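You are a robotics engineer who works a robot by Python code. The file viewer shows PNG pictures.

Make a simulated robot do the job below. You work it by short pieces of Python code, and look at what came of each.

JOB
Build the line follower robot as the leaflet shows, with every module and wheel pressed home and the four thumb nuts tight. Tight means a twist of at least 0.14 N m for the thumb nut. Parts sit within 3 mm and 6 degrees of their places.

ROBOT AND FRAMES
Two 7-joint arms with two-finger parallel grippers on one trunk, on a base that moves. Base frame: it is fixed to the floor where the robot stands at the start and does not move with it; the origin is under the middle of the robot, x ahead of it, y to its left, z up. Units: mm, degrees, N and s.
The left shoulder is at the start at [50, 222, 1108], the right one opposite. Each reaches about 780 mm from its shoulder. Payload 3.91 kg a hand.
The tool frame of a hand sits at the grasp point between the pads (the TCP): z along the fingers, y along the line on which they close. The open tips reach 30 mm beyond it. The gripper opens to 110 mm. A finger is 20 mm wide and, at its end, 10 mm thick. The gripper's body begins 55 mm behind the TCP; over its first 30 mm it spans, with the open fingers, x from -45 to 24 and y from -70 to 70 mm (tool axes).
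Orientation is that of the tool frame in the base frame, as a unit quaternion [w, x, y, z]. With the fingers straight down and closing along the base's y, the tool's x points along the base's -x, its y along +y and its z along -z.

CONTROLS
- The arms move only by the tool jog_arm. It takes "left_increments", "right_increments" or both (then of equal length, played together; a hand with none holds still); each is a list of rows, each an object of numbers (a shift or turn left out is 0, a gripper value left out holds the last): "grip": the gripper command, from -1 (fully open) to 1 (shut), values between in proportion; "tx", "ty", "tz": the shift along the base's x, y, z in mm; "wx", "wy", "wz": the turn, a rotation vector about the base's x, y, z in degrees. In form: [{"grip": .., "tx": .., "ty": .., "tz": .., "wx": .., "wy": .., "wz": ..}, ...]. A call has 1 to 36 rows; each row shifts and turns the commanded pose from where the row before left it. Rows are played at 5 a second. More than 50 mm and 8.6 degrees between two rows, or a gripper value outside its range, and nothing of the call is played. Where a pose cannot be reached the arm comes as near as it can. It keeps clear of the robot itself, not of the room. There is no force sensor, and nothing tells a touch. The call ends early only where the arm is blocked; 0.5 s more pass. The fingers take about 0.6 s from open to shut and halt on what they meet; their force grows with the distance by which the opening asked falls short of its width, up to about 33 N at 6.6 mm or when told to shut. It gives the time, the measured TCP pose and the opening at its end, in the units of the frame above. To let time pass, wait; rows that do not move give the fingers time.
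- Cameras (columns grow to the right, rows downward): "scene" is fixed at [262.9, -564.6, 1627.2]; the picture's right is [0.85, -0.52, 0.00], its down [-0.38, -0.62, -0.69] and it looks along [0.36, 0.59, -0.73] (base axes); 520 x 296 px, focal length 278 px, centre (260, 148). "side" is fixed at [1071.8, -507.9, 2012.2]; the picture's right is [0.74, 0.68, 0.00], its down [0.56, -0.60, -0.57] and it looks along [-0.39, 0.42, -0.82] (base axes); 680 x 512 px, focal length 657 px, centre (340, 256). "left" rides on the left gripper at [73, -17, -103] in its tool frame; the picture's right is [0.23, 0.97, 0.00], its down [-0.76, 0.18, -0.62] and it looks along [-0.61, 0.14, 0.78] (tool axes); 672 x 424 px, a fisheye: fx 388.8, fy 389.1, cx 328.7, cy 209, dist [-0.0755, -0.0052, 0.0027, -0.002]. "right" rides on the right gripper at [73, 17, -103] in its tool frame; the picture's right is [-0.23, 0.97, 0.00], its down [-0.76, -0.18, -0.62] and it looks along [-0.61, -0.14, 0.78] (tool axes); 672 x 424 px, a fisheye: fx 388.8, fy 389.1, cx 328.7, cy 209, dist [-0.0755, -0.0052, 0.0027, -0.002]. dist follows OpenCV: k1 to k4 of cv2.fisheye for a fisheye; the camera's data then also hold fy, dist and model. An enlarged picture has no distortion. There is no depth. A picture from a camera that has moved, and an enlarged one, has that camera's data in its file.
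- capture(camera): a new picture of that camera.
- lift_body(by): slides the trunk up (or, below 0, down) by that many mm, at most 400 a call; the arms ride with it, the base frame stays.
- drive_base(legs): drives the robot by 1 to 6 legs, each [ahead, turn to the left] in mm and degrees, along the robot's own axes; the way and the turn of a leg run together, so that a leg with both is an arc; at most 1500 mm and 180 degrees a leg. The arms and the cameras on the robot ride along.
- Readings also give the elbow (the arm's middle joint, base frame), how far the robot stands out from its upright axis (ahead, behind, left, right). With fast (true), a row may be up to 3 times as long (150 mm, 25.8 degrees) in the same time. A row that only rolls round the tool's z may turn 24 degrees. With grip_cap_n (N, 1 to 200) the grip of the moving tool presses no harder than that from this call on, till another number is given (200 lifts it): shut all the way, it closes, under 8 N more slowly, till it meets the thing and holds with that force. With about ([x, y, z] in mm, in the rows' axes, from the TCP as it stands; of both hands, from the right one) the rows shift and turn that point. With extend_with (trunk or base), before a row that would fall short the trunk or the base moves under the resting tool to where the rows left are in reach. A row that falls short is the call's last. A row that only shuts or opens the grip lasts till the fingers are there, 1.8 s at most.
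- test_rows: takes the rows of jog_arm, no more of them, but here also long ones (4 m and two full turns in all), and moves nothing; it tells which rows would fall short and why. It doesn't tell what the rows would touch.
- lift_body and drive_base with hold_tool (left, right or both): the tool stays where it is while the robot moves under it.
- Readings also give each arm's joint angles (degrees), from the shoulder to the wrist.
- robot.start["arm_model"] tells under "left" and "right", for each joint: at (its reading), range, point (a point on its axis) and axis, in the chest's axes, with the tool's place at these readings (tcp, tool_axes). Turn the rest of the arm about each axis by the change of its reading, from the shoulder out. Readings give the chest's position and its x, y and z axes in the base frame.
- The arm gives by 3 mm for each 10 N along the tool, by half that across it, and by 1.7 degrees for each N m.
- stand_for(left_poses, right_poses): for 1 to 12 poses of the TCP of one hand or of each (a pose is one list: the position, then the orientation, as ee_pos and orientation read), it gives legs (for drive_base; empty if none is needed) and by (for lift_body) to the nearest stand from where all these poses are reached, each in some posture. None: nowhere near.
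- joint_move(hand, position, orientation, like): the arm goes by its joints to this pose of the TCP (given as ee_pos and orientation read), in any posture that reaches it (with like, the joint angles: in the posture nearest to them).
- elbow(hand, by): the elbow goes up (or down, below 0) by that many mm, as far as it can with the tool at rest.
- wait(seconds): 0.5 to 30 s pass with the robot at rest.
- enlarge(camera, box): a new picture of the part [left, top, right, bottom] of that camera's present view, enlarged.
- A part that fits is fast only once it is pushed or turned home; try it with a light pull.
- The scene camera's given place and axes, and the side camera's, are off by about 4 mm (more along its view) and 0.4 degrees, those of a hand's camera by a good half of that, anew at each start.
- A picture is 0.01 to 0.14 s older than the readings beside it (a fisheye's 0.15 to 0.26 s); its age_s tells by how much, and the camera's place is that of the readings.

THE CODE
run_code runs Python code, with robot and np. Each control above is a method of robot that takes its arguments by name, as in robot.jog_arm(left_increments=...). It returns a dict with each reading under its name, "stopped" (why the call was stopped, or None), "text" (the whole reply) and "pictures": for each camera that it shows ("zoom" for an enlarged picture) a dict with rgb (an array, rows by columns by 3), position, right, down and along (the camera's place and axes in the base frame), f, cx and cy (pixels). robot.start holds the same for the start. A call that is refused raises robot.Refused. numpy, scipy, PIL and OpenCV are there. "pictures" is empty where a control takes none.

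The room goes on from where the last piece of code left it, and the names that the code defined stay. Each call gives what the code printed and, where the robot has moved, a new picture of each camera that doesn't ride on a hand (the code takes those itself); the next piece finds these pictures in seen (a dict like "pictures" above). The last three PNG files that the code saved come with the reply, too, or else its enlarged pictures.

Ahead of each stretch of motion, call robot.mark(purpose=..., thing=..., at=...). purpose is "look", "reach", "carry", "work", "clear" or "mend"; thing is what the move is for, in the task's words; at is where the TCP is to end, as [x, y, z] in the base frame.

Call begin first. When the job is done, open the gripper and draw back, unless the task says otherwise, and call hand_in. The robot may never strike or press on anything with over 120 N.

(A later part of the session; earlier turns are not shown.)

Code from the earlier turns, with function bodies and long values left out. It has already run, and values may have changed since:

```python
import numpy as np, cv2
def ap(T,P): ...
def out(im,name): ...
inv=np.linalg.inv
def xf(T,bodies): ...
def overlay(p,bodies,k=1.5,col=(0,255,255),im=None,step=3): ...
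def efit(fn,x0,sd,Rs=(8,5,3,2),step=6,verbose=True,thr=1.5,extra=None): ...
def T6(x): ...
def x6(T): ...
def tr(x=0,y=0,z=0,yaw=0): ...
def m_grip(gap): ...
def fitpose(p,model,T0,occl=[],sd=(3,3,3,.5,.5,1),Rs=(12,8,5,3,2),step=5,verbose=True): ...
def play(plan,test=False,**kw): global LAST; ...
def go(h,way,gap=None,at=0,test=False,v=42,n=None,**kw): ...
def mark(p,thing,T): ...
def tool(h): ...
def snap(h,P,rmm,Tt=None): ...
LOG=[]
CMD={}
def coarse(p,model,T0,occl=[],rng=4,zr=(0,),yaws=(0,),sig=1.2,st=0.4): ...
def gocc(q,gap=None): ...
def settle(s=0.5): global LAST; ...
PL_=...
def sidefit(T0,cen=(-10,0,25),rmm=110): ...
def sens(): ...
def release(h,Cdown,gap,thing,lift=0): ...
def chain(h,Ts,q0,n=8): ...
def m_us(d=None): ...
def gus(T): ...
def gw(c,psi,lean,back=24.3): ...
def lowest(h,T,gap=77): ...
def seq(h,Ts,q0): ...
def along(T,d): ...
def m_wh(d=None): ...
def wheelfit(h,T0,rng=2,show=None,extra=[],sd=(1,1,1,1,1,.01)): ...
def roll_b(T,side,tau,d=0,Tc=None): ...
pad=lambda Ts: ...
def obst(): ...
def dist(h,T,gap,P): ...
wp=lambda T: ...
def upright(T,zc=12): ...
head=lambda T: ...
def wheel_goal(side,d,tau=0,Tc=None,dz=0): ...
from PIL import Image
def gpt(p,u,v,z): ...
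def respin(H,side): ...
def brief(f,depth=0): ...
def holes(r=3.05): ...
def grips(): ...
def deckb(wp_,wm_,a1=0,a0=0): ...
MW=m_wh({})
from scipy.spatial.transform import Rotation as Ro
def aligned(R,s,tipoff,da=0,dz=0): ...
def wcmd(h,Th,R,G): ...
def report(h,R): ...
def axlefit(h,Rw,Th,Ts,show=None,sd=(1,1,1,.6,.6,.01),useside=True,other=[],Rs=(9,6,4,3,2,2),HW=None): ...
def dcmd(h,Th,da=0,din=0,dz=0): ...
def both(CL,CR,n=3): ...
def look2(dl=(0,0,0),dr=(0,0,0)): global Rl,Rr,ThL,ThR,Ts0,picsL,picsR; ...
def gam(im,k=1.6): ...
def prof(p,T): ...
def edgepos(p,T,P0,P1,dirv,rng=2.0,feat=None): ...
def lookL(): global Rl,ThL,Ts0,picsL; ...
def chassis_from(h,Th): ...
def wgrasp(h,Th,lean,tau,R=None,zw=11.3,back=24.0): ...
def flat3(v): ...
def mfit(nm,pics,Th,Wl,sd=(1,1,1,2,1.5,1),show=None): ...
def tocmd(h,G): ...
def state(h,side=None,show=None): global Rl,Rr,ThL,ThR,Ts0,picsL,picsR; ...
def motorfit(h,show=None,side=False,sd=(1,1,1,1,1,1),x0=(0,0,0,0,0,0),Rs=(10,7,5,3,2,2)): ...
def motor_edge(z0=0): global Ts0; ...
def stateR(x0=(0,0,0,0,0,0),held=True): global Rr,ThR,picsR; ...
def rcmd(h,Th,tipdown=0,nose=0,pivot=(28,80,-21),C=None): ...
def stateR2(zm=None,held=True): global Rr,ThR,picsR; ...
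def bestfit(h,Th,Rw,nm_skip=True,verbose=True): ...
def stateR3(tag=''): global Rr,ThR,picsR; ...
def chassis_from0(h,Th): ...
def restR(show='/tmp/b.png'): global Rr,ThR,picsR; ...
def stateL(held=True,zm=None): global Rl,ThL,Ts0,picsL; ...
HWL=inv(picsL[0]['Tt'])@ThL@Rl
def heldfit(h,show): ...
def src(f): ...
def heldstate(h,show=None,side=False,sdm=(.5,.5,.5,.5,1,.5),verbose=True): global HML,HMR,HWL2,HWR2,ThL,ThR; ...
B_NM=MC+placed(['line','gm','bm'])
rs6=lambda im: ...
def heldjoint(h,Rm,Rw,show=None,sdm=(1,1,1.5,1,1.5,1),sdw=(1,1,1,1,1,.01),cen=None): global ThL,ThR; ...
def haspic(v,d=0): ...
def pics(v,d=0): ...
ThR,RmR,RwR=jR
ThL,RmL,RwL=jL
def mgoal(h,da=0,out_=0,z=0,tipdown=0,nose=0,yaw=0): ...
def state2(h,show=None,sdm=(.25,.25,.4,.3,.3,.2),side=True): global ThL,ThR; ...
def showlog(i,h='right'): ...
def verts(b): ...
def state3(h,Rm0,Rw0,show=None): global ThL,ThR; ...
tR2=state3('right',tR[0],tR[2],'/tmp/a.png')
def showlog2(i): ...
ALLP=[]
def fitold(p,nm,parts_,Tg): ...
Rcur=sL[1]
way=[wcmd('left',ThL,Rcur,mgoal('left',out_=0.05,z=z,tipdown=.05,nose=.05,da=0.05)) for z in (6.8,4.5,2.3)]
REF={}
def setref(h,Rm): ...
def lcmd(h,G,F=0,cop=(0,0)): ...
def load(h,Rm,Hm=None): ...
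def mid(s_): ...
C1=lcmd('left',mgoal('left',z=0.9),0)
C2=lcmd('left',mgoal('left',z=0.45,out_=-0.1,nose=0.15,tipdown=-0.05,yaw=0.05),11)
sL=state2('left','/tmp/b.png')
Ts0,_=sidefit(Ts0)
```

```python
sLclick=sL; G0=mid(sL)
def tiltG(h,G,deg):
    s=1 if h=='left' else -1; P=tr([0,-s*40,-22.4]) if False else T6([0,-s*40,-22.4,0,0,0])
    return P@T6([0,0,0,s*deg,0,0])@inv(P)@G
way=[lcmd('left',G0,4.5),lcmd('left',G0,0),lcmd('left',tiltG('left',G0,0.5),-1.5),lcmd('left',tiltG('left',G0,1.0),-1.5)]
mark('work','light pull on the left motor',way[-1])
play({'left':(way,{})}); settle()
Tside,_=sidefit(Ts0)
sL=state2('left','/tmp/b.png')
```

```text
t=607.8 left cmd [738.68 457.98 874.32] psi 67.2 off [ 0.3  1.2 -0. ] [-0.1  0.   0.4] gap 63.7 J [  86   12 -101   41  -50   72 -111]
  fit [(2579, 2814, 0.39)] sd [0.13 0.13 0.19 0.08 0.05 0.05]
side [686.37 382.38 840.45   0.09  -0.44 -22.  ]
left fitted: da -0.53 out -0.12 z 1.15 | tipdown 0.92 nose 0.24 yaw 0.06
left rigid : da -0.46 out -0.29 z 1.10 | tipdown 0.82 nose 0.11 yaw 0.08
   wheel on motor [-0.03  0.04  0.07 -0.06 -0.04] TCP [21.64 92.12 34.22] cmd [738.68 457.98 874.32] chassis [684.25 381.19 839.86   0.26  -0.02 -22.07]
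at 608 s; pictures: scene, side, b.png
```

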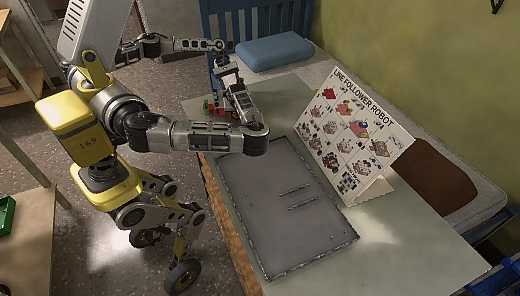

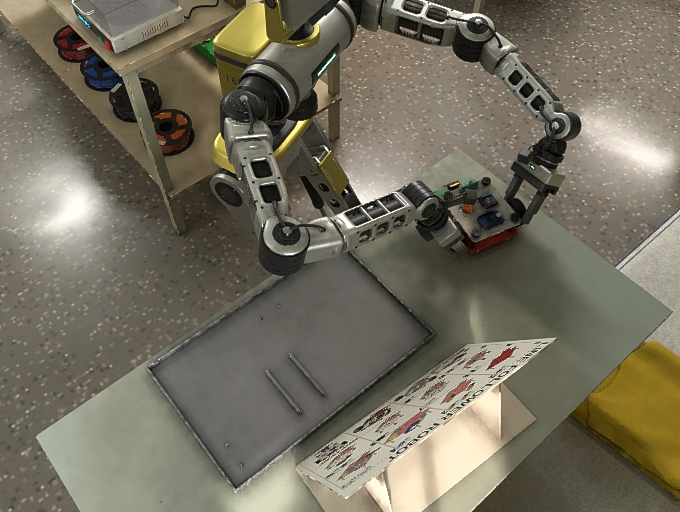

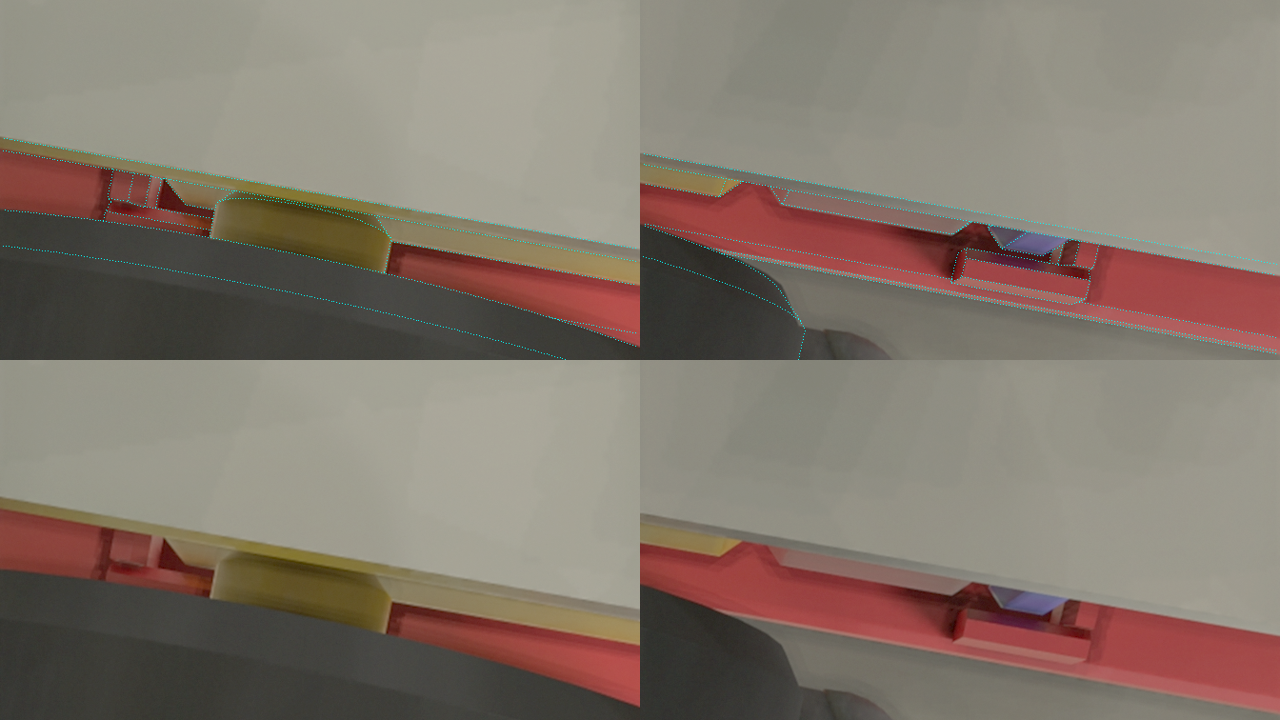

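```python
load('left',sL[0])
def showlog3(i):
    s=''
    for h in ('left','right'):
        C,r=LOG[i][0][h],LOG[i][1]
        if i>0 and np.allclose(C,LOG[i-1][0][h]) and abs(r[h+'_finger_gap']-LOG[i-1][1][h+'_finger_gap'])<1: continue
        p=np.array(r[h+'_ee_pos']); Q=Ts0[:3,:3].T; c=ap(inv(Ts0),C[:3,3]); o=Q@(p-C[:3,3])
        s+=' %s %.0f %.0f %.1f o %.1f %.1f %.1f g%.0f'%(h[0],*c,*o,r[h+'_finger_gap'])
    print(i,'%.0f'%r['time_s'],s)
for i in range(112,174): showlog3(i)
```

```text
give [-0.25  0.72 -0.66] [-0.19  0.11  0.06] force [-1.8  5.  -4.1] moment about the motor [-0.45  0.06  0.18]
112 357  r 55 40 72.8 o 0.5 0.9 2.5 g20
113 358  r 55 40 72.8 o 0.4 0.9 2.5 g30
114 363  r 48 -512 48.8 o -0.7 0.8 1.6 g30
115 365  r 47 -514 19.8 o 1.7 0.8 2.6 g19
116 369  r -61 -58 91.6 o 1.5 0.2 2.6 g19
117 371  r -63 -57 76.1 o 0.8 0.2 6.7 g19
118 372  r -63 -57 72.8 o 0.3 -0.1 7.0 g19
119 374  r -61 -58 72.7 o 1.8 -0.1 6.8 g19
120 381  r -63 -58 75.1 o 1.4 -0.1 4.4 g28
121 388  r -62 -58 76.8 o 1.5 0.9 -1.1 g28
122 396  r -61 -58 77.4 o 0.7 1.9 -0.1 g28
123 404  r -61 -58 76.8 o 0.1 -0.6 -1.1 g28
124 408  r -61 -58 76.7 o -1.6 1.3 0.3 g20
125 408  r -61 -58 76.7 o 0.2 -0.7 -1.2 g30
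126 414  r 9 -631 50.1 o 0.2 1.5 -1.1 g31
127 415  r 9 -633 24.0 o -1.0 2.0 0.1 g21
128 420  r -15 16 88.6 o -1.7 1.2 -0.2 g21
129 422  r -16 14 71.2 o -0.0 0.8 6.3 g21
130 424  r -15 14 81.4 o 0.3 0.7 -2.8 g21
131 425  r -15 14 78.5 o 0.4 0.4 -0.2 g30
132 430  r 212 -422 44.7 o 0.9 1.8 -0.0 g44
133 432  r 212 -424 18.6 o 0.4 -0.3 -0.7 g33
134 436  r 38 -9 86.5 o 1.2 1.0 -0.5 g33
135 438  l -125 -8 35.7 o -0.7 -0.1 0.3 g29 r 76 -177 124.5 o -1.6 2.6 -0.8 g33
136 440  l -125 -8 38.7 o 0.6 0.9 0.2 g29
137 441  l -125 -9 31.9 o 1.2 0.2 3.5 g29
138 442  l -124 -9 30.4 o 1.1 0.3 4.8 g29
139 443  l -124 -9 28.9 o 0.8 0.2 6.2 g29
140 444  l -123 -9 27.4 o 0.5 0.3 7.3 g29
141 445  l -126 -9 36.7 o 1.5 -0.8 -0.0 g29
142 447  l -126 -8 32.0 o 0.3 -0.7 3.5 g29
143 448  l -125 -8 32.4 o 0.3 -0.3 0.4 g29
144 450  l -125 -8 30.9 o -0.0 -0.5 2.2 g29
145 451  l -126 -8 34.2 o -0.3 0.0 -0.6 g29
146 452  l -125 -8 31.6 o 0.6 1.1 0.5 g42
147 454  l -16 16 104.6 o 0.7 -0.4 0.4 g32
148 456  l -15 16 79.4 o 0.1 -0.6 1.3 g21
149 458  l -15 16 83.9 o -1.0 0.3 0.2 g21
150 460  l -14 16 74.9 o 0.7 0.5 4.1 g21
151 461  l -14 16 80.9 o 0.6 0.5 -1.8 g21
152 462  l -14 16 78.6 o -1.4 0.1 0.5 g31
153 465  l -246 -5 161.5 o -0.1 0.2 0.9 g80 r 39 -7 83.6 o 1.4 0.1 -1.1 g33
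154 467  r 39 -8 70.7 o 0.2 0.4 2.9 g33
155 469  r 39 -8 76.1 o 0.6 0.5 -2.2 g33
156 470  r 39 -8 74.6 o -0.7 1.9 -1.1 g37
157 473  r 111 -337 46.1 o -0.5 1.3 -1.6 g32
158 475  r 111 -339 21.3 o 1.7 1.1 -1.6 g20
159 478  r -10 -38 85.5 o -1.4 1.6 -0.9 g20
160 480  r -10 -39 72.4 o -0.2 1.4 3.5 g20
161 482  r -10 -39 77.6 o -0.2 1.4 -1.7 g20
162 483  r -10 -39 76.5 o -0.7 -0.1 -0.4 g30
163 487  r -29 -436 57.9 o -1.7 -0.3 -1.4 g55
164 489  r -29 -435 26.6 o 1.0 1.0 0.6 g44
165 493  r -50 -8 90.8 o 0.3 1.6 0.4 g44
166 496  r -48 -9 77.9 o -0.8 0.8 3.8 g44
167 497  r -48 -9 83.3 o -0.7 -0.2 -2.0 g44
168 498  r -48 -9 81.7 o -0.6 0.8 -0.0 g52
169 503  r 163 -638 52.7 o 1.2 -0.3 -1.0 g78
170 506  r 164 -653 18.5 o -1.5 -0.6 -0.6 g63
171 510  r -30 -203 32.8 o -0.4 0.8 0.7 g63
172 512  r -30 -203 24.5 o 0.4 1.3 -1.0 g74
173 516  l -39 -157 68.8 o 0.2 1.8 0.6 g80 r 148 -436 38.9 o -0.5 -0.7 -1.2 g78
at 608 s; pictures: none, as the robot has not moved
```

```python
idx={(k,j):p for k,j,p in ALLP}
for i,(k,j,p) in enumerate(ALLP):
    if p['position'][2]<1100 and p['position'][0]>680: print(i,k,j,np.round(p['position'],1),round(p['f']),end=' | ')
th=[]
for i,(k,j,p) in list(enumerate(ALLP))[96:]:
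    im=np.array(Image.fromarray(gam(p['rgb'],1.5)).resize((260,230))).copy()
    cv2.putText(im,'%d %s%d'%(i,k,j),(3,14),0,0.5,(0,255,255),1); th.append(im)
while len(th)%9: th.append(np.zeros_like(th[0]))
out(np.vstack([np.hstack(th[i:i+9]) for i in range(0,len(th),9)]),'/tmp/a.png')
```

```text
15 q 0 [724.6 456.4 999.7] 1864 | 18 pl 0 [ 722.5  455.4 1002.3] 389 | 23 q2 0 [724.6 456.4 999.7] 818 | 39 z1 0 [724.6 456.4 999.7] 695 | 40 z2 0 [724.6 456.4 999.7] 1810 | 41 z3 0 [ 691.   274.9 1003.9] 344 | 68 pb 0 [ 682.5  376.3 1018.4] 389 | 69 pa2 0 [ 682.7  375.3 1018.6] 389 | 80 zq 0 [ 765.2  422.7 1027.7] 876 | 95 qL 0 [725.  456.3 999.3] 828 | 97 picsL 0 [726.6 457.2 996.7] 765 | 98 picsL 1 [726.6 457.2 996.7] 2218 | 99 picsL 2 [726.6 457.2 996.7] 1681 | 100 picsL 3 [726.6 457.2 996.7] 444 | 101 picsR 0 [697.1 281.9 999.4] 784 | 102 picsR 1 [697.1 281.9 999.4] 2248 | 103 picsR 2 [697.1 281.9 999.4] 1882 | 104 picsR 3 [697.1 281.9 999.4] 473 | 111 P_ 0 [696.4 280.  999.2] 823 | 112 P_ 1 [696.4 280.  999.2] 2245 | 113 P_ 2 [696.4 280.  999.2] 2022 | 114 P_ 3 [696.4 280.  999.2] 471 |
at 608 s; pictures: none, as the robot has not moved
```

View /tmp/a.png

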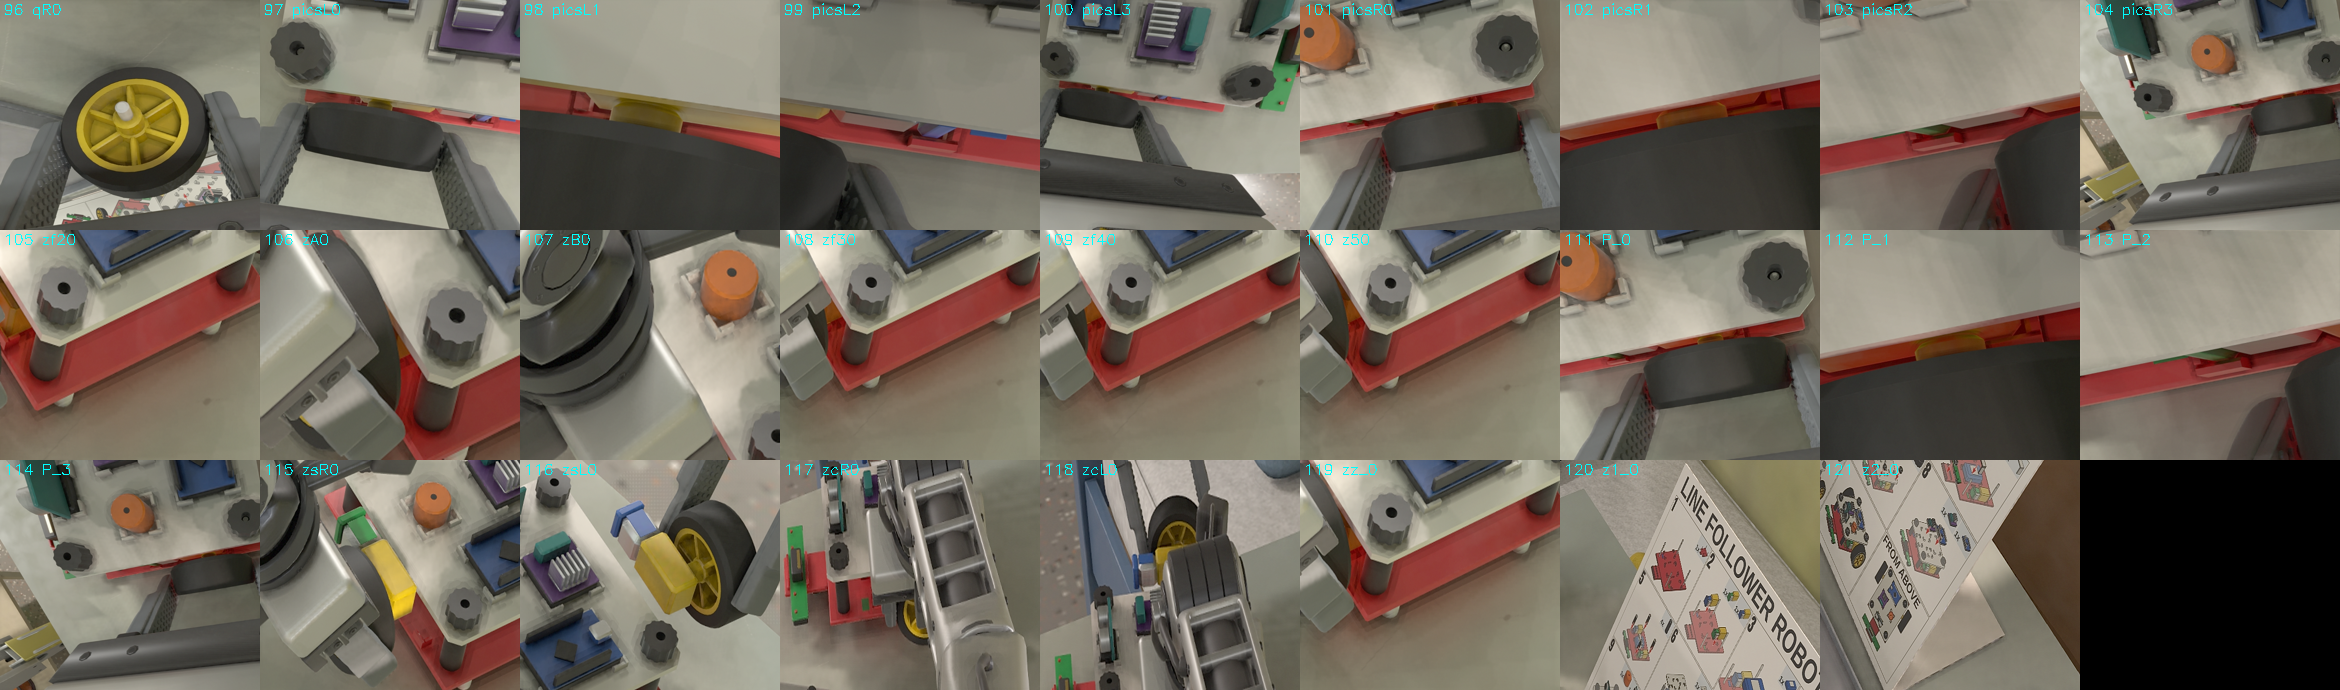

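```python
P=[ALLP[i][2] for i in (39,40,23,15)]
r=LOG[175][1]; q=r['left_orientation']; Tt0=np.eye(4); Tt0[:3,:3]=Ro.from_quat([q[1],q[2],q[3],q[0]]).as_matrix(); Tt0[:3,3]=r['left_ee_pos']
W0=Tt0@HWL; N=T6([8,49.96,0,0,0,0]); Mm=PL_['bm'][1]; oc=xf(Tt0,m_grip(63.3))
Tg=T6([681.5,373,840,0.2,0,-20.8])
T=coarse(P[0],B_NM+xf(N,Mm),Tg,oc+xf(W0,MW),14,(-3,-2,-1,0,1,2,3)); T=fitpose(P[0],B_NM+xf(N,Mm),T,oc+xf(W0,MW),sd=(3,3,2,.4,.4,1.5),Rs=(12,8,5,3,2,2)); print(x6(T))
for sdm in ([1,1,.01,.01,1,1],[1,1,1,.01,1,1],[1,1,1,1,1,1]):
    fn=lambda x:[(p,xf(T@T6(x[:6]),B_NM+xf(N@T6(x[6:12]),Mm))+xf(W0@T6(x[12:18]),MW)) for p in P]
    x=efit(fn,np.zeros(18),[2,2,2,.4,.4,.6]+sdm+[2,2,2,.5,.5,.01],Rs=(14,10,7,5,3,2,2),step=4,verbose=False)
    print(np.round(x[6:12],2),np.round(efit.sd[6:12],2),np.round(x6(T@T6(x[:6])),2))
V=fn(x); out(np.hstack([rs6(overlay(p,B,k=1.8)) for p,B in V[:3]]),'/tmp/a.png')
```

```text
fit [(1242, 1504, 0.3)] sd [0.07 0.04 0.15 0.05 0.12 0.04]
[681.42 375.22 839.63   0.38   0.07 -22.05]
[ 0.    0.07  0.   -0.    0.14 -0.19] [0.04 0.02 0.01 0.01 0.25 0.07] [681.38 375.25 839.52   0.41   0.09 -22.05]
[-0.14  0.23  1.6   0.    0.74 -0.22] [0.05 0.04 0.19 0.01 0.24 0.07] [681.38 375.24 839.46   0.42   0.09 -22.05]
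[-0.09  0.18  0.45  0.59  1.04 -0.32] [0.05 0.05 0.24 0.05 0.28 0.07] [681.38 375.24 839.51   0.42   0.1  -22.05]
at 608 s; pictures: none, as the robot has not moved
```

View /tmp/a.png

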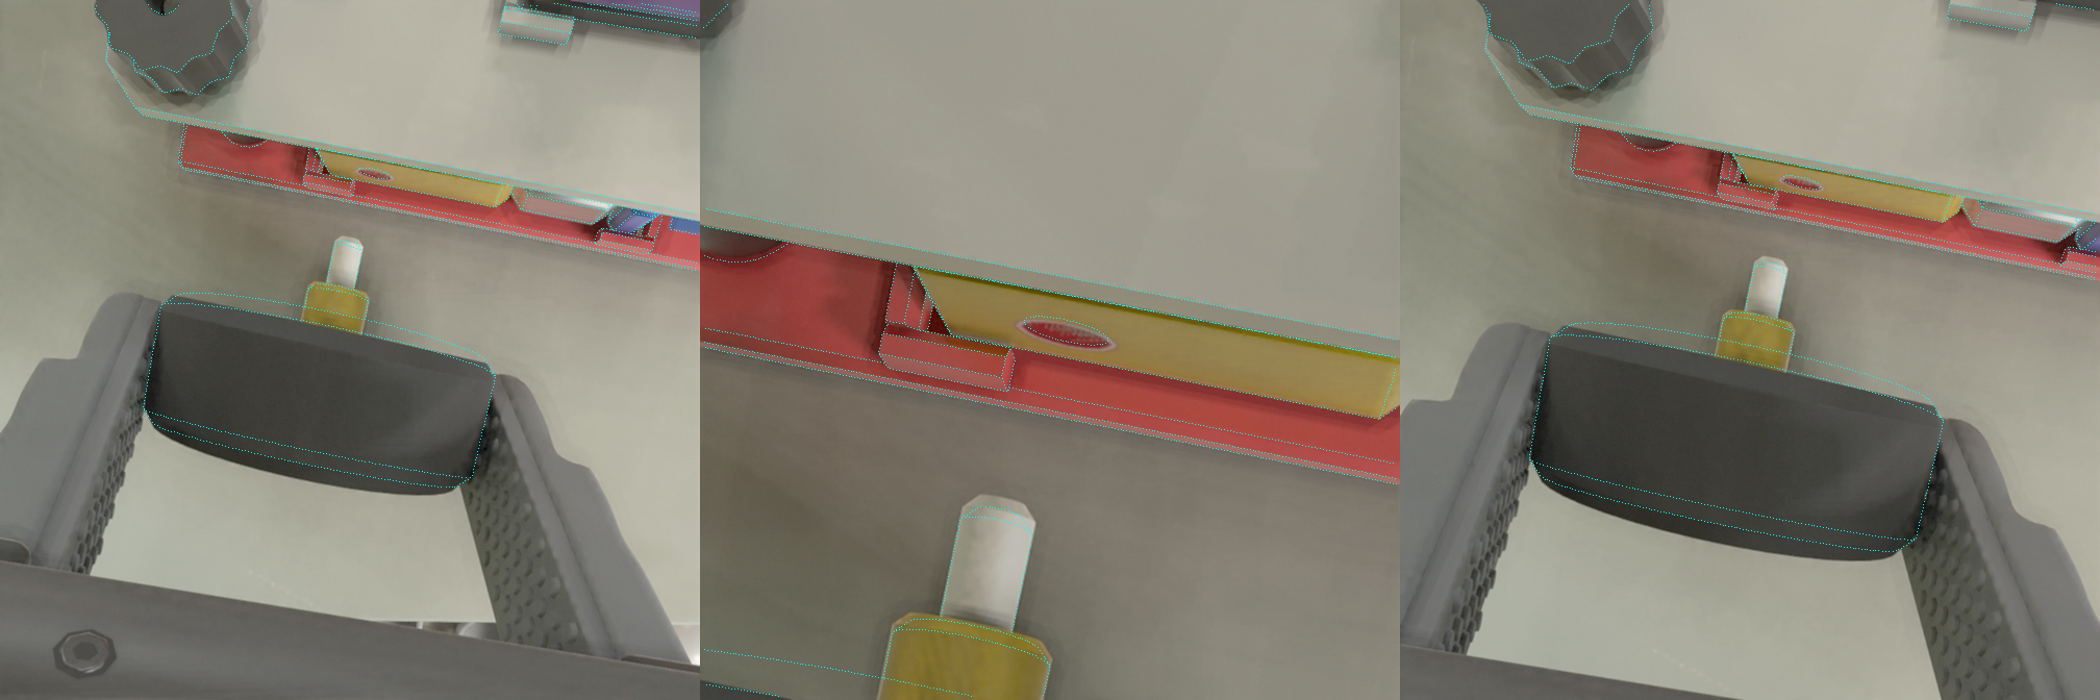

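```python
def motoronly(h,Rm0,Rw0,z=None,tip=None,show=None):
    s=1 if h=='left' else -1; nm='bm' if s>0 else 'gm'; Mm=PL_[nm][1]
    Tt=tool(h); Th=ThL if s>0 else ThR
    P=[snap(h,ap(Th@Rw0,(0,0,28)),55,Tt),snap(h,ap(Th@Rm0,(20,s*9,8)),20,Tt),snap(h,ap(Th@Rm0,(-20,s*9,8)),22,Tt),snap(h,ap(Th@Rm0,(0,s*9,8)),22,Tt)]
    oc=gocc(P[0]); N=T6([8,s*49.96,0,0,0,0]); e0=x6(inv(N)@Rm0)
    if z is not None: e0[2]=z
    if tip is not None: e0[3]=s*tip
    R1=N@T6(e0)
    fn=lambda x:[(p,xf(Th@T6(x[:6]),B_NM+xf(R1@T6(x[6:12]),Mm)+xf(Rw0@T6(x[12:18]),MW))+oc) for p in P]
    x=efit(fn,np.zeros(18),[2,2,2,.4,.4,.6]+[1,1,.01,.01,.3,1]+[1,1,1,1,1,.01],Rs=(10,7,5,3,2,2),step=4,verbose=False)
    e=x6(inv(N)@R1@T6(x[6:12])); print(h,'motor only: da %.2f out %.2f z %.2f | tipdown %.2f nose %.2f yaw %.2f'%(e[0],s*e[1],e[2],s*e[3],-e[4],e[5]),'chassis change',np.round(x[:6],2))
    return P
_=motoronly('left',sL[0],sL[2],z=1.5)
tR3=state3('right',tR2[0],tR2[2]); _=motoronly('right',tR3[0],tR3[2])
```

```text
left motor only: da -0.39 out -0.05 z 1.50 | tipdown 0.92 nose 0.24 yaw -0.19 chassis change [-0.14  0.03 -0.01  0.03  0.15 -0.05]
right fitted: da 0.25 out -0.16 z 1.78 | tipdown -0.49 nose 1.06 yaw 0.24 sd [0.07 0.03 0.18 0.17 0.31 0.05]
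right if rigid in the grip: da 0.12 out -0.02 z 1.06 | tipdown 1.25 nose 0.30 yaw 0.16
   wheel on motor [-0.01  0.01  0.04 -0.03 -0.  ] TCP [ 28.38 -94.65  33.7 ] cmd [675.74 282.59 874.28] chassis [685.05 382.33 839.74   0.3   -0.21 -21.97]
right motor only: da 0.27 out -0.15 z 1.78 | tipdown -0.49 nose 1.14 yaw 0.28 chassis change [-0.05 -0.02  0.08  0.01  0.05  0.07]
at 608 s; pictures: 2077_zoom.png, 2078_zoom.png, 2079_zoom.png
```

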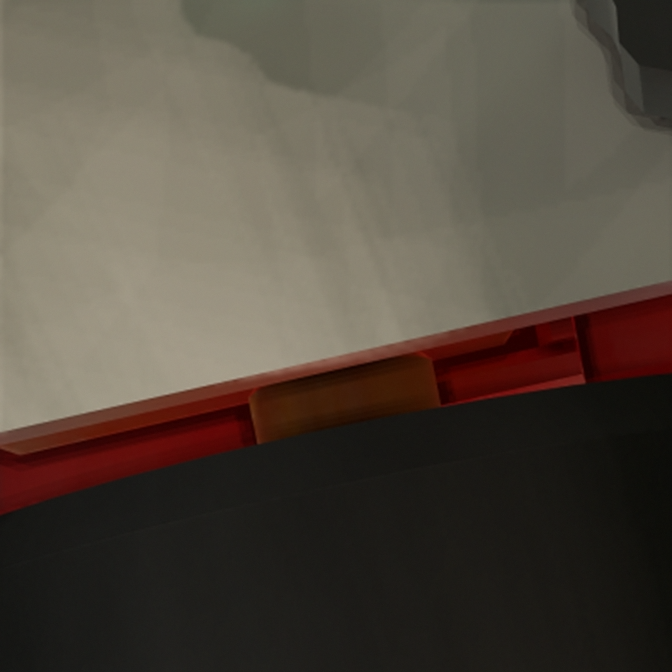

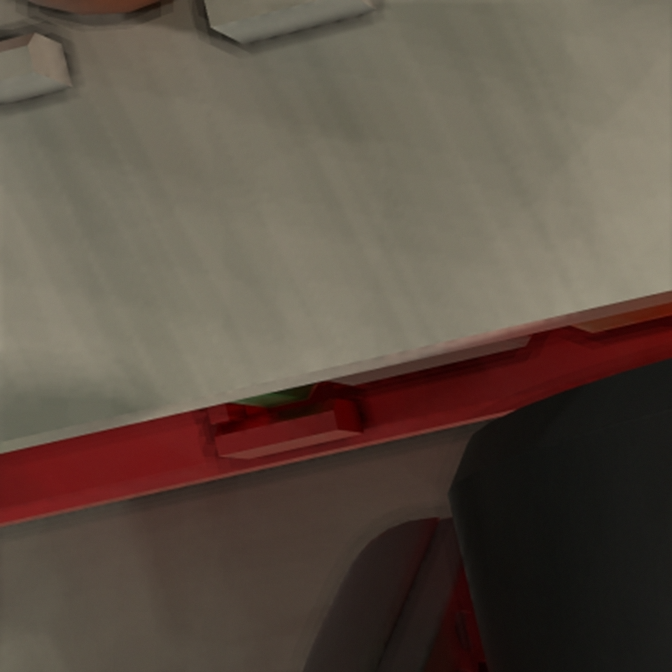

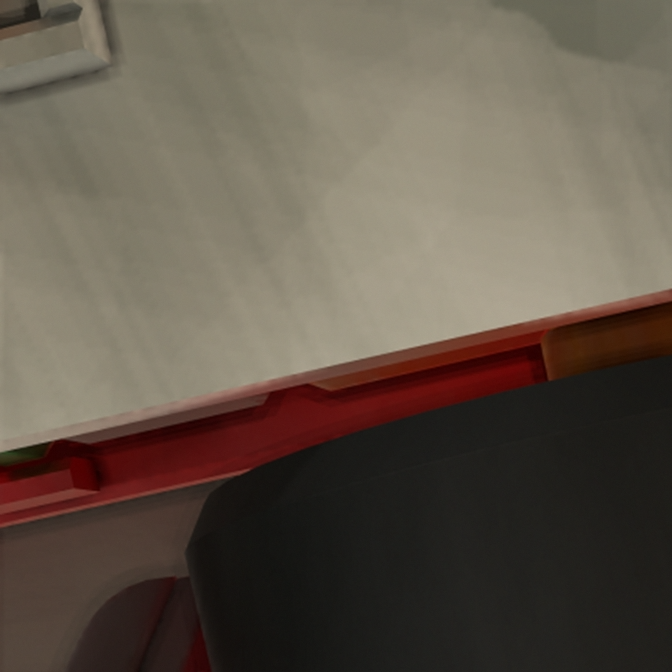

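```python
wayL=[lcmd('left',mgoal('left',z=z,out_=0.0,da=0.1),0) for z in (4,8,10.3,10.3)]
CRs=[dcmd('right',ThR,dz=d) for d in (0,2.5,6.5,8.3)]
mark('mend','lift both motors clear',wayL[-1])
play({'left':(wayL,{}),'right':(CRs,{})},grip_cap_n=200); settle()
Ts0,_=sidefit(Ts0)
sL=state2('left','/tmp/b.png')
Rm0=T6([0,0,8.3,0,0,0])@tR3[0]; Rw0=T6([0,0,8.3,0,0,0])@tR3[2]
tR=state3('right',Rm0,Rw0,'/tmp/a.png')
```

```text
t=609.3 left cmd [739.66 458.97 882.09] psi 67.5 off [-0.1  0.8 -1.1] [-0.1 -0.3  0.6] gap 63.7 J [  86   12 -100   40  -49   73 -111]
 t=609.3 right cmd [675.74 282.59 882.58] psi -112.4 off [-0.1  1.7 -2.3] [-0.1 -0.4  0.3] gap 63.2 J [  82   47  -92  108 -103   54    8]
  fit [(2493, 2743, 0.41)] sd [0.13 0.14 0.19 0.08 0.05 0.05]
side [686.39 382.37 840.46   0.1   -0.46 -22.  ]
left fitted: da -0.61 out -0.28 z 9.80 | tipdown -0.01 nose -0.05 yaw 0.12
left rigid : da -0.53 out -0.45 z 9.68 | tipdown -0.13 nose -0.11 yaw 0.10
   wheel on motor [-0.01  0.03  0.07 -0.09 -0.08] TCP [21.68 92.5  42.04] cmd [739.66 458.97 882.09] chassis [685.31 380.74 839.38   0.24  -0.16 -21.98]
right fitted: da 0.51 out -0.57 z 9.43 | tipdown -0.67 nose 0.72 yaw 0.29 sd [0.24 0.15 0.4  0.24 0.83 0.18]
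right if rigid in the grip: da 0.40 out -0.40 z 8.12 | tipdown 1.25 nose 0.32 yaw 0.16
   wheel on motor [-0.01 -0.    0.02 -0.01 -0.04] TCP [ 28.64 -94.28  40.76] cmd [675.74 282.59 882.58] chassis [684.6  382.55 839.88   0.29  -0.14 -21.97]
at 610 s; pictures: scene, side, b.png, a.png
```

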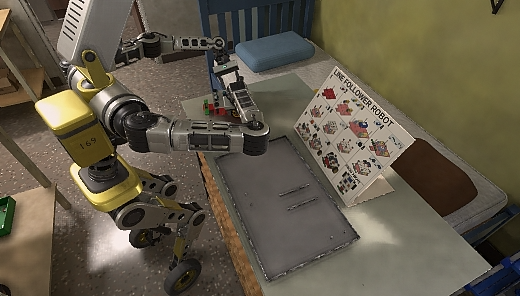

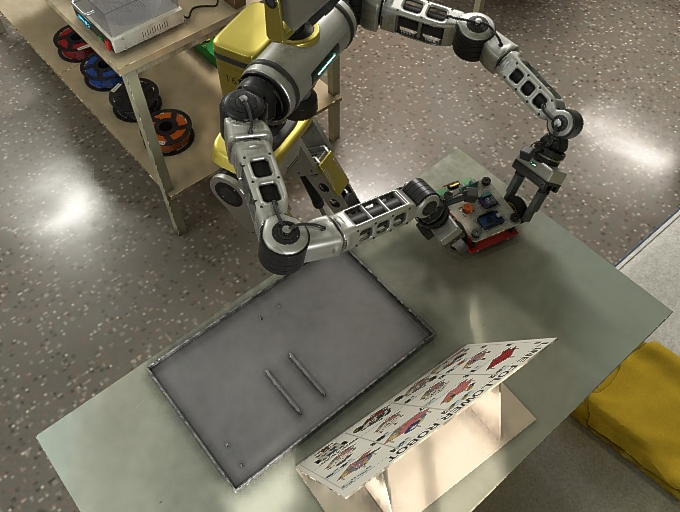

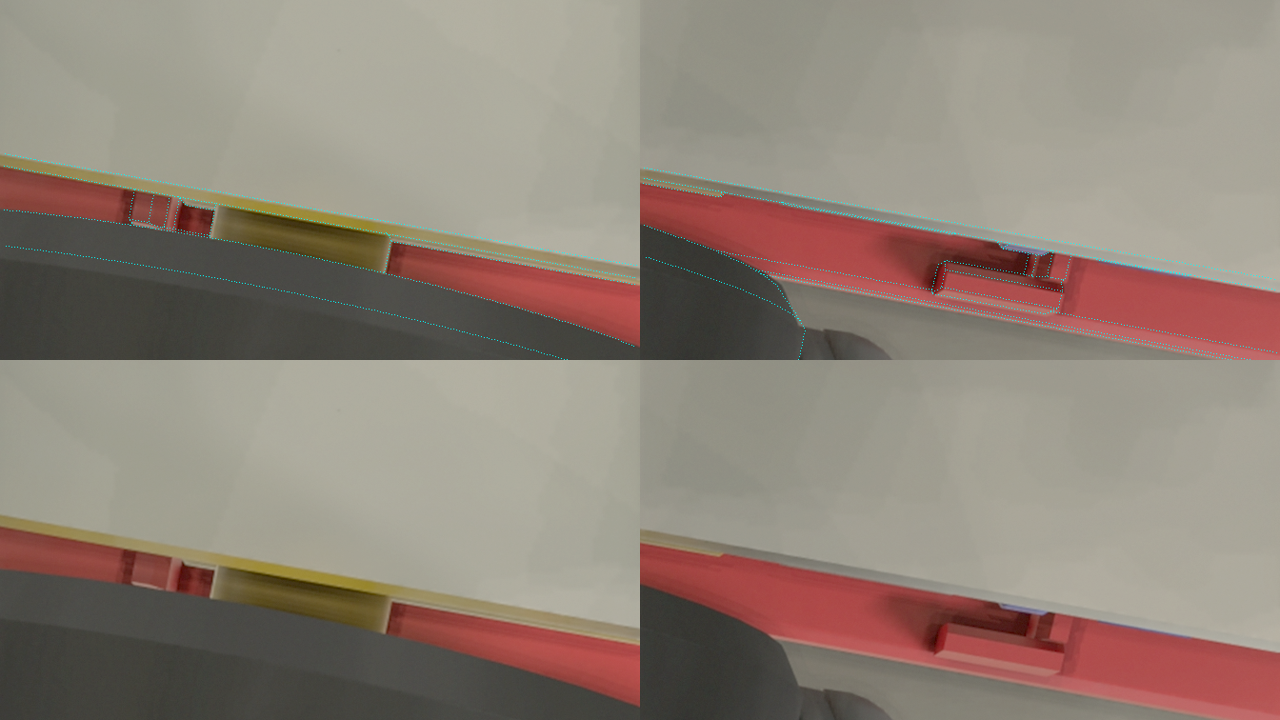

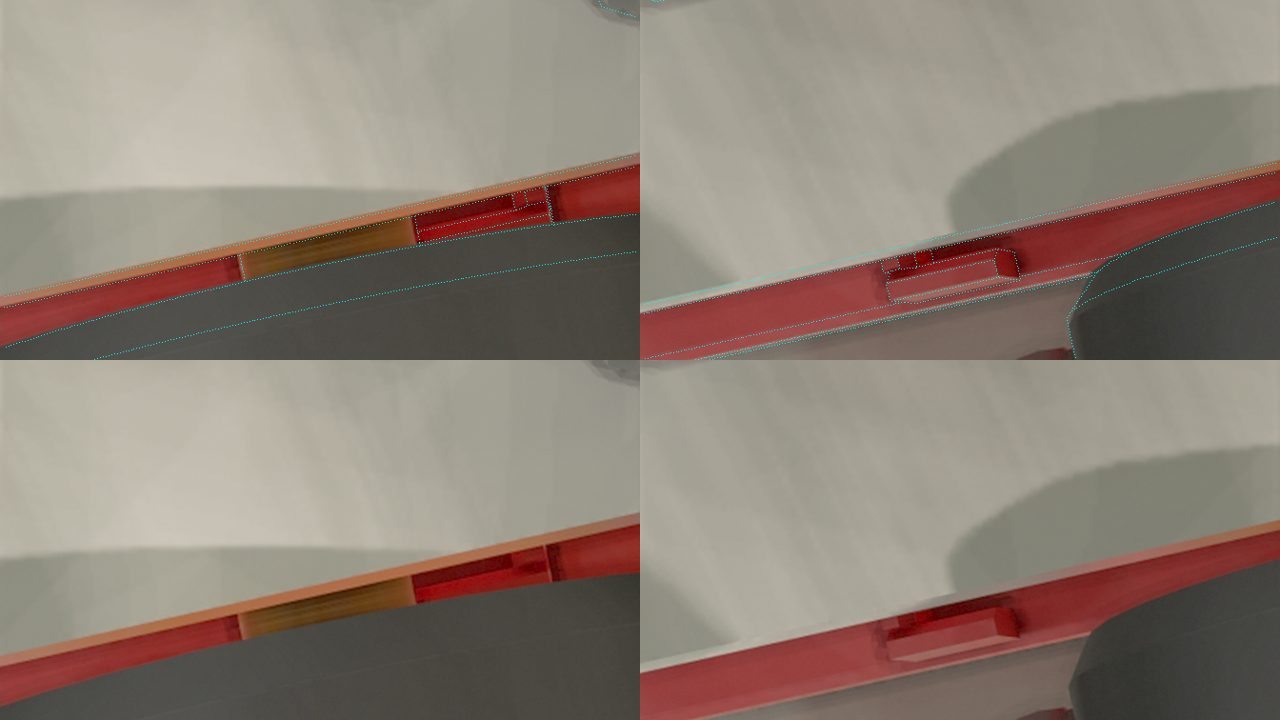

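```python
Rcur=mid(sL)
way=[wcmd('left',ThL,Rcur,mgoal('left',out_=0.05,z=z,tipdown=0.1,nose=0.1,da=-0.1,yaw=0.05)) for z in (8,4.6,1.9)]
mark('mend','left motor into its cradle',way[-1])
play({'left':(way,{})}); settle()
sL=state2('left'); Ts0,_=sidefit(Ts0); _=motoronly('left',sL[0],sL[2])
```

```text
t=610.9 left cmd [740.19 459.03 874.36] psi 67.4 off [ 1.7  0.7 -0.3] [-0.2  0.1  0.5] gap 63.7 J [  85   11 -100   38  -49   73 -112]
left fitted: da 0.27 out 0.39 z 1.70 | tipdown 0.15 nose -0.12 yaw 0.14
left rigid : da 0.33 out 0.24 z 1.75 | tipdown -0.20 nose -0.07 yaw 0.08
   wheel on motor [-0.04  0.03  0.02 -0.31 -0.04] TCP [22.53 93.23 34.07] cmd [740.19 459.03 874.36] chassis [685.56 380.62 839.16   0.35  -0.02 -22.14]
  fit [(2471, 2743, 0.39)] sd [0.13 0.14 0.19 0.08 0.05 0.05]
side [686.55 382.36 840.46   0.07  -0.45 -22.05]
left motor only: da 0.31 out 0.36 z 1.70 | tipdown 0.15 nose -0.17 yaw 0.14 chassis change [-0.15  0.04 -0.04  0.05  0.19 -0.05]
at 611 s; pictures: scene, side, 2104_zoom.png, 2105_zoom.png, 2106_zoom.png
```

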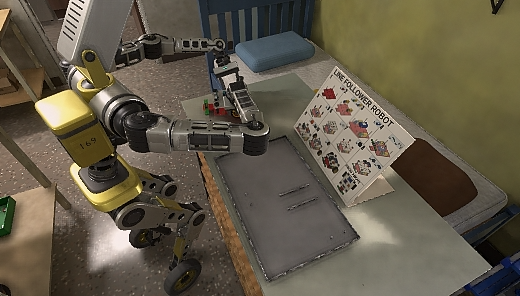

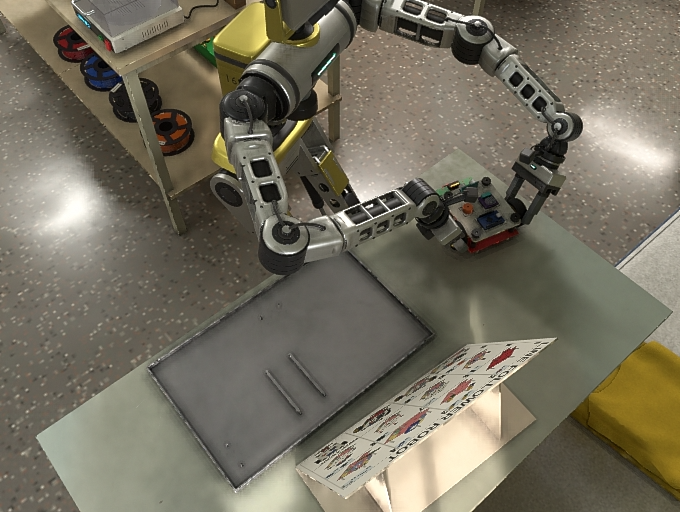

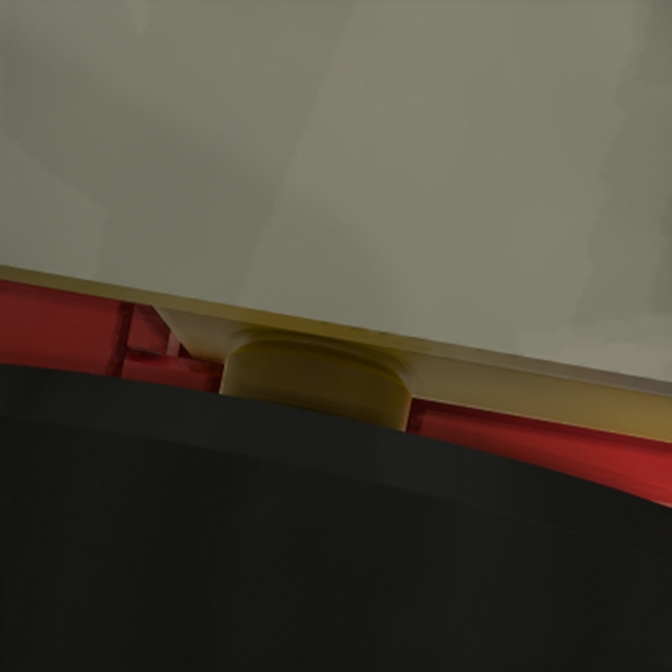

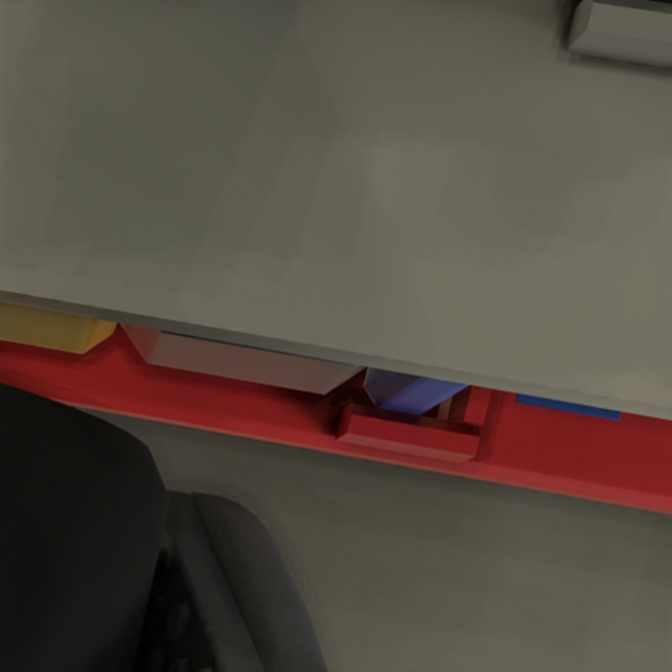

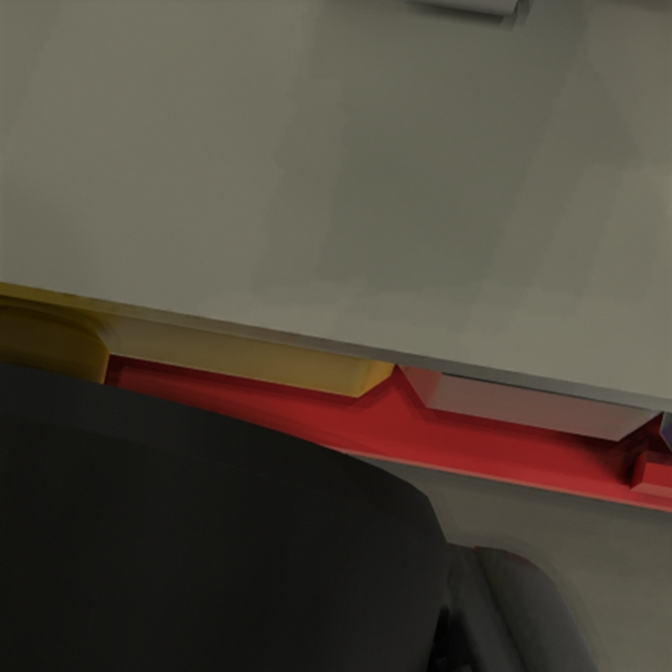

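```python
setref('left',mid(sL))
C1=lcmd('left',mgoal('left',z=1.0,out_=0.1,da=-0.05,tipdown=0.05,nose=0.15,yaw=0.05),0); C2=lcmd('left',mgoal('left',z=0.55,out_=0.15,da=-0.05,tipdown=0.05,nose=0.15,yaw=0.05),6)
mark('work','press the left motor home',C2)
play({'left':([C1,C2],{})}); settle()
sL=state2('left'); load('left',sL[0]); Ts0,_=sidefit(Ts0); Pp=motoronly('left',sL[0],sL[2]); out(gam(Pp[3]['rgb'],1.6)[200:500],'/tmp/a.png')
```

```text
t=611.9 left cmd [739.71 458.51 871.82] psi 67.2 off [0.7 0.5 2.4] [-0.2  0.4  0.5] gap 63.7 J [  85   12 -100   39  -50   72 -112]
left fitted: da 0.16 out -0.31 z 0.64 | tipdown 0.28 nose 0.13 yaw 0.16
left rigid : da 0.22 out -0.47 z 0.61 | tipdown 0.16 nose 0.05 yaw 0.16
   wheel on motor [-0.04  0.04  0.05 -0.06 -0.05] TCP [22.3  92.34 33.23] cmd [739.71 458.51 871.82] chassis [684.88 381.26 839.95   0.27   0.04 -22.13]
   give [ 0.01 -0.21  1.7 ] [-0.15  0.27  0.14] force [ 1.1 -3.6  7.8] moment about the motor [ 0.36  0.08 -0.01]
  fit [(2485, 2750, 0.39)] sd [0.13 0.14 0.19 0.08 0.05 0.05]
side [686.54 382.22 840.48   0.06  -0.45 -22.1 ]
left motor only: da 0.27 out -0.28 z 0.64 | tipdown 0.28 nose 0.12 yaw -0.15 chassis change [-0.13  0.05 -0.    0.04  0.17 -0.05]
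at 612 s; pictures: scene, side, a.png
```

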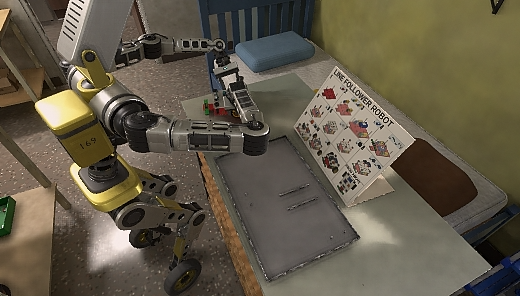

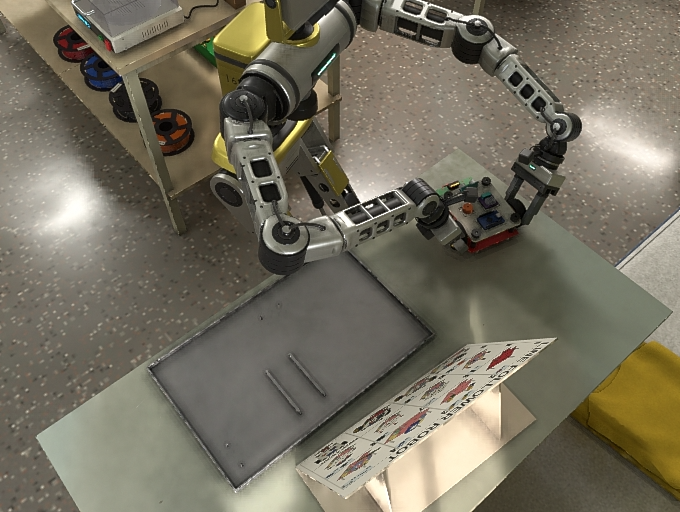

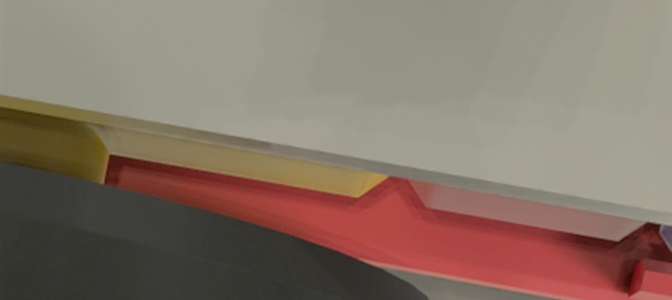

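```python
C2=lcmd('left',mgoal('left',z=0.3,out_=0.45,da=-0.2,tipdown=0.0,nose=0.1,yaw=0.05),11.5,cop=(0,8))
go('left',[C2],n=2); settle()
sL=state2('left'); load('left',sL[0]); Ts0,_=sidefit(Ts0); Pp2=motoronly('left',sL[0],sL[2]); out(gam(Pp2[3]['rgb'],1.6)[200:500],'/tmp/a.png')
```

```text
t=613.1 left cmd [739.73 458.48 870.14] psi 67.1 off [1.2 1.2 1.8] [-0.4  0.2  0.4] gap 63.7 J [  85   12 -100   39  -50   72 -112]
left fitted: da -0.10 out -0.24 z -0.32 | tipdown 0.34 nose 0.37 yaw -0.08
left rigid : da -0.04 out -0.39 z -0.36 | tipdown 0.23 nose 0.34 yaw -0.08
   wheel on motor [-0.04  0.04  0.04 -0.08 -0.05] TCP [22.05 92.32 32.37] cmd [739.73 458.48 870.14] chassis [685.3  381.59 839.46   0.22   0.01 -22.15]
   give [-0.27 -0.21  2.52] [-0.28  0.07 -0.1 ] force [-0.2 -4.9 11.3] moment about the motor [ 0.47 -0.13 -0.12]
  fit [(2465, 2718, 0.38)] sd [0.13 0.14 0.19 0.08 0.05 0.05]
side [686.55 382.24 840.48   0.06  -0.46 -22.09]
left motor only: da 0.03 out -0.21 z -0.32 | tipdown 0.35 nose 0.35 yaw -0.40 chassis change [-0.17  0.04 -0.04  0.04  0.24 -0.07]
at 614 s; pictures: scene, side, a.png
```

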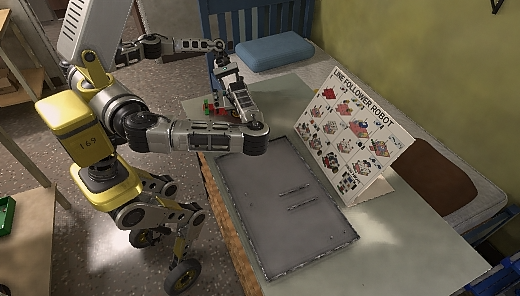

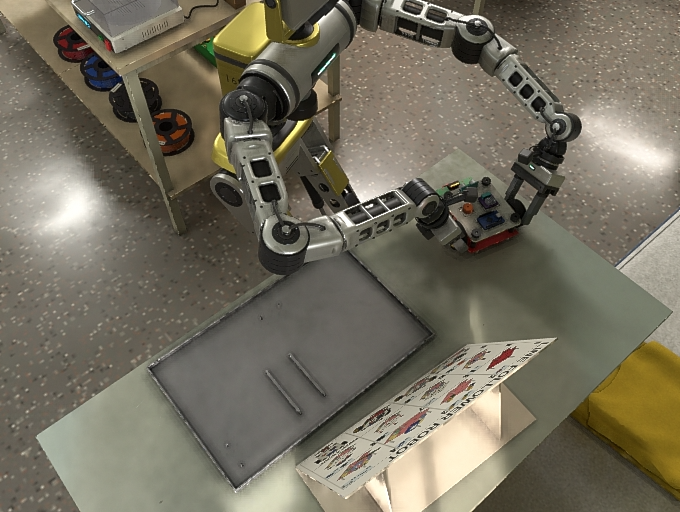

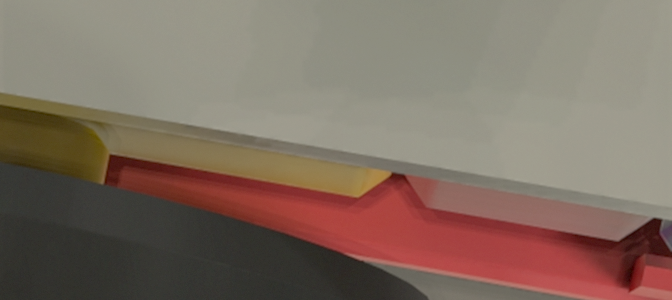

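```python
sLclick2=sL
C2=dcmd('left',ThL,dz=1.85,din=-0.05); C2=rcmd('left',ThL,tipdown=-0.42,nose=-0.05,pivot=(22,92.3,32.4),C=C2)
go('left',[C2],n=3); settle()
sL=state2('left'); load('left',sL[0]); Ts0,_=sidefit(Ts0); Pp3=motoronly('left',sL[0],sL[2]); out(gam(Pp3[3]['rgb'],1.6)[200:500],'/tmp/a.png')
```

```text
t=614.4 left cmd [739.75 458.53 871.99] psi 67.3 off [ 0.9  1.2 -0.1] [-0.2  0.2  0.4] gap 63.7 J [  85   12 -100   39  -50   72 -112]
left fitted: da -0.20 out -0.33 z -0.31 | tipdown 0.32 nose 0.33 yaw 0.04
left rigid : da -0.14 out -0.47 z -0.35 | tipdown 0.22 nose 0.29 yaw 0.02
   wheel on motor [-0.04  0.04  0.05 -0.09 -0.06] TCP [21.9  92.27 32.37] cmd [739.75 458.53 871.99] chassis [685.33 381.53 839.52   0.21  -0.   -22.18]
   give [-0.42 -0.32  0.67] [0.13 0.07 0.01] force [-2.4 -3.   3.1] moment about the motor [ 0.3  -0.09  0.07]
  fit [(2452, 2708, 0.39)] sd [0.13 0.14 0.19 0.08 0.05 0.05]
side [686.54 382.19 840.49   0.08  -0.47 -22.11]
left motor only: da -0.08 out -0.30 z -0.31 | tipdown 0.32 nose 0.31 yaw -0.27 chassis change [-0.16  0.03 -0.06  0.04  0.22 -0.06]
at 615 s; pictures: scene, side, a.png
```

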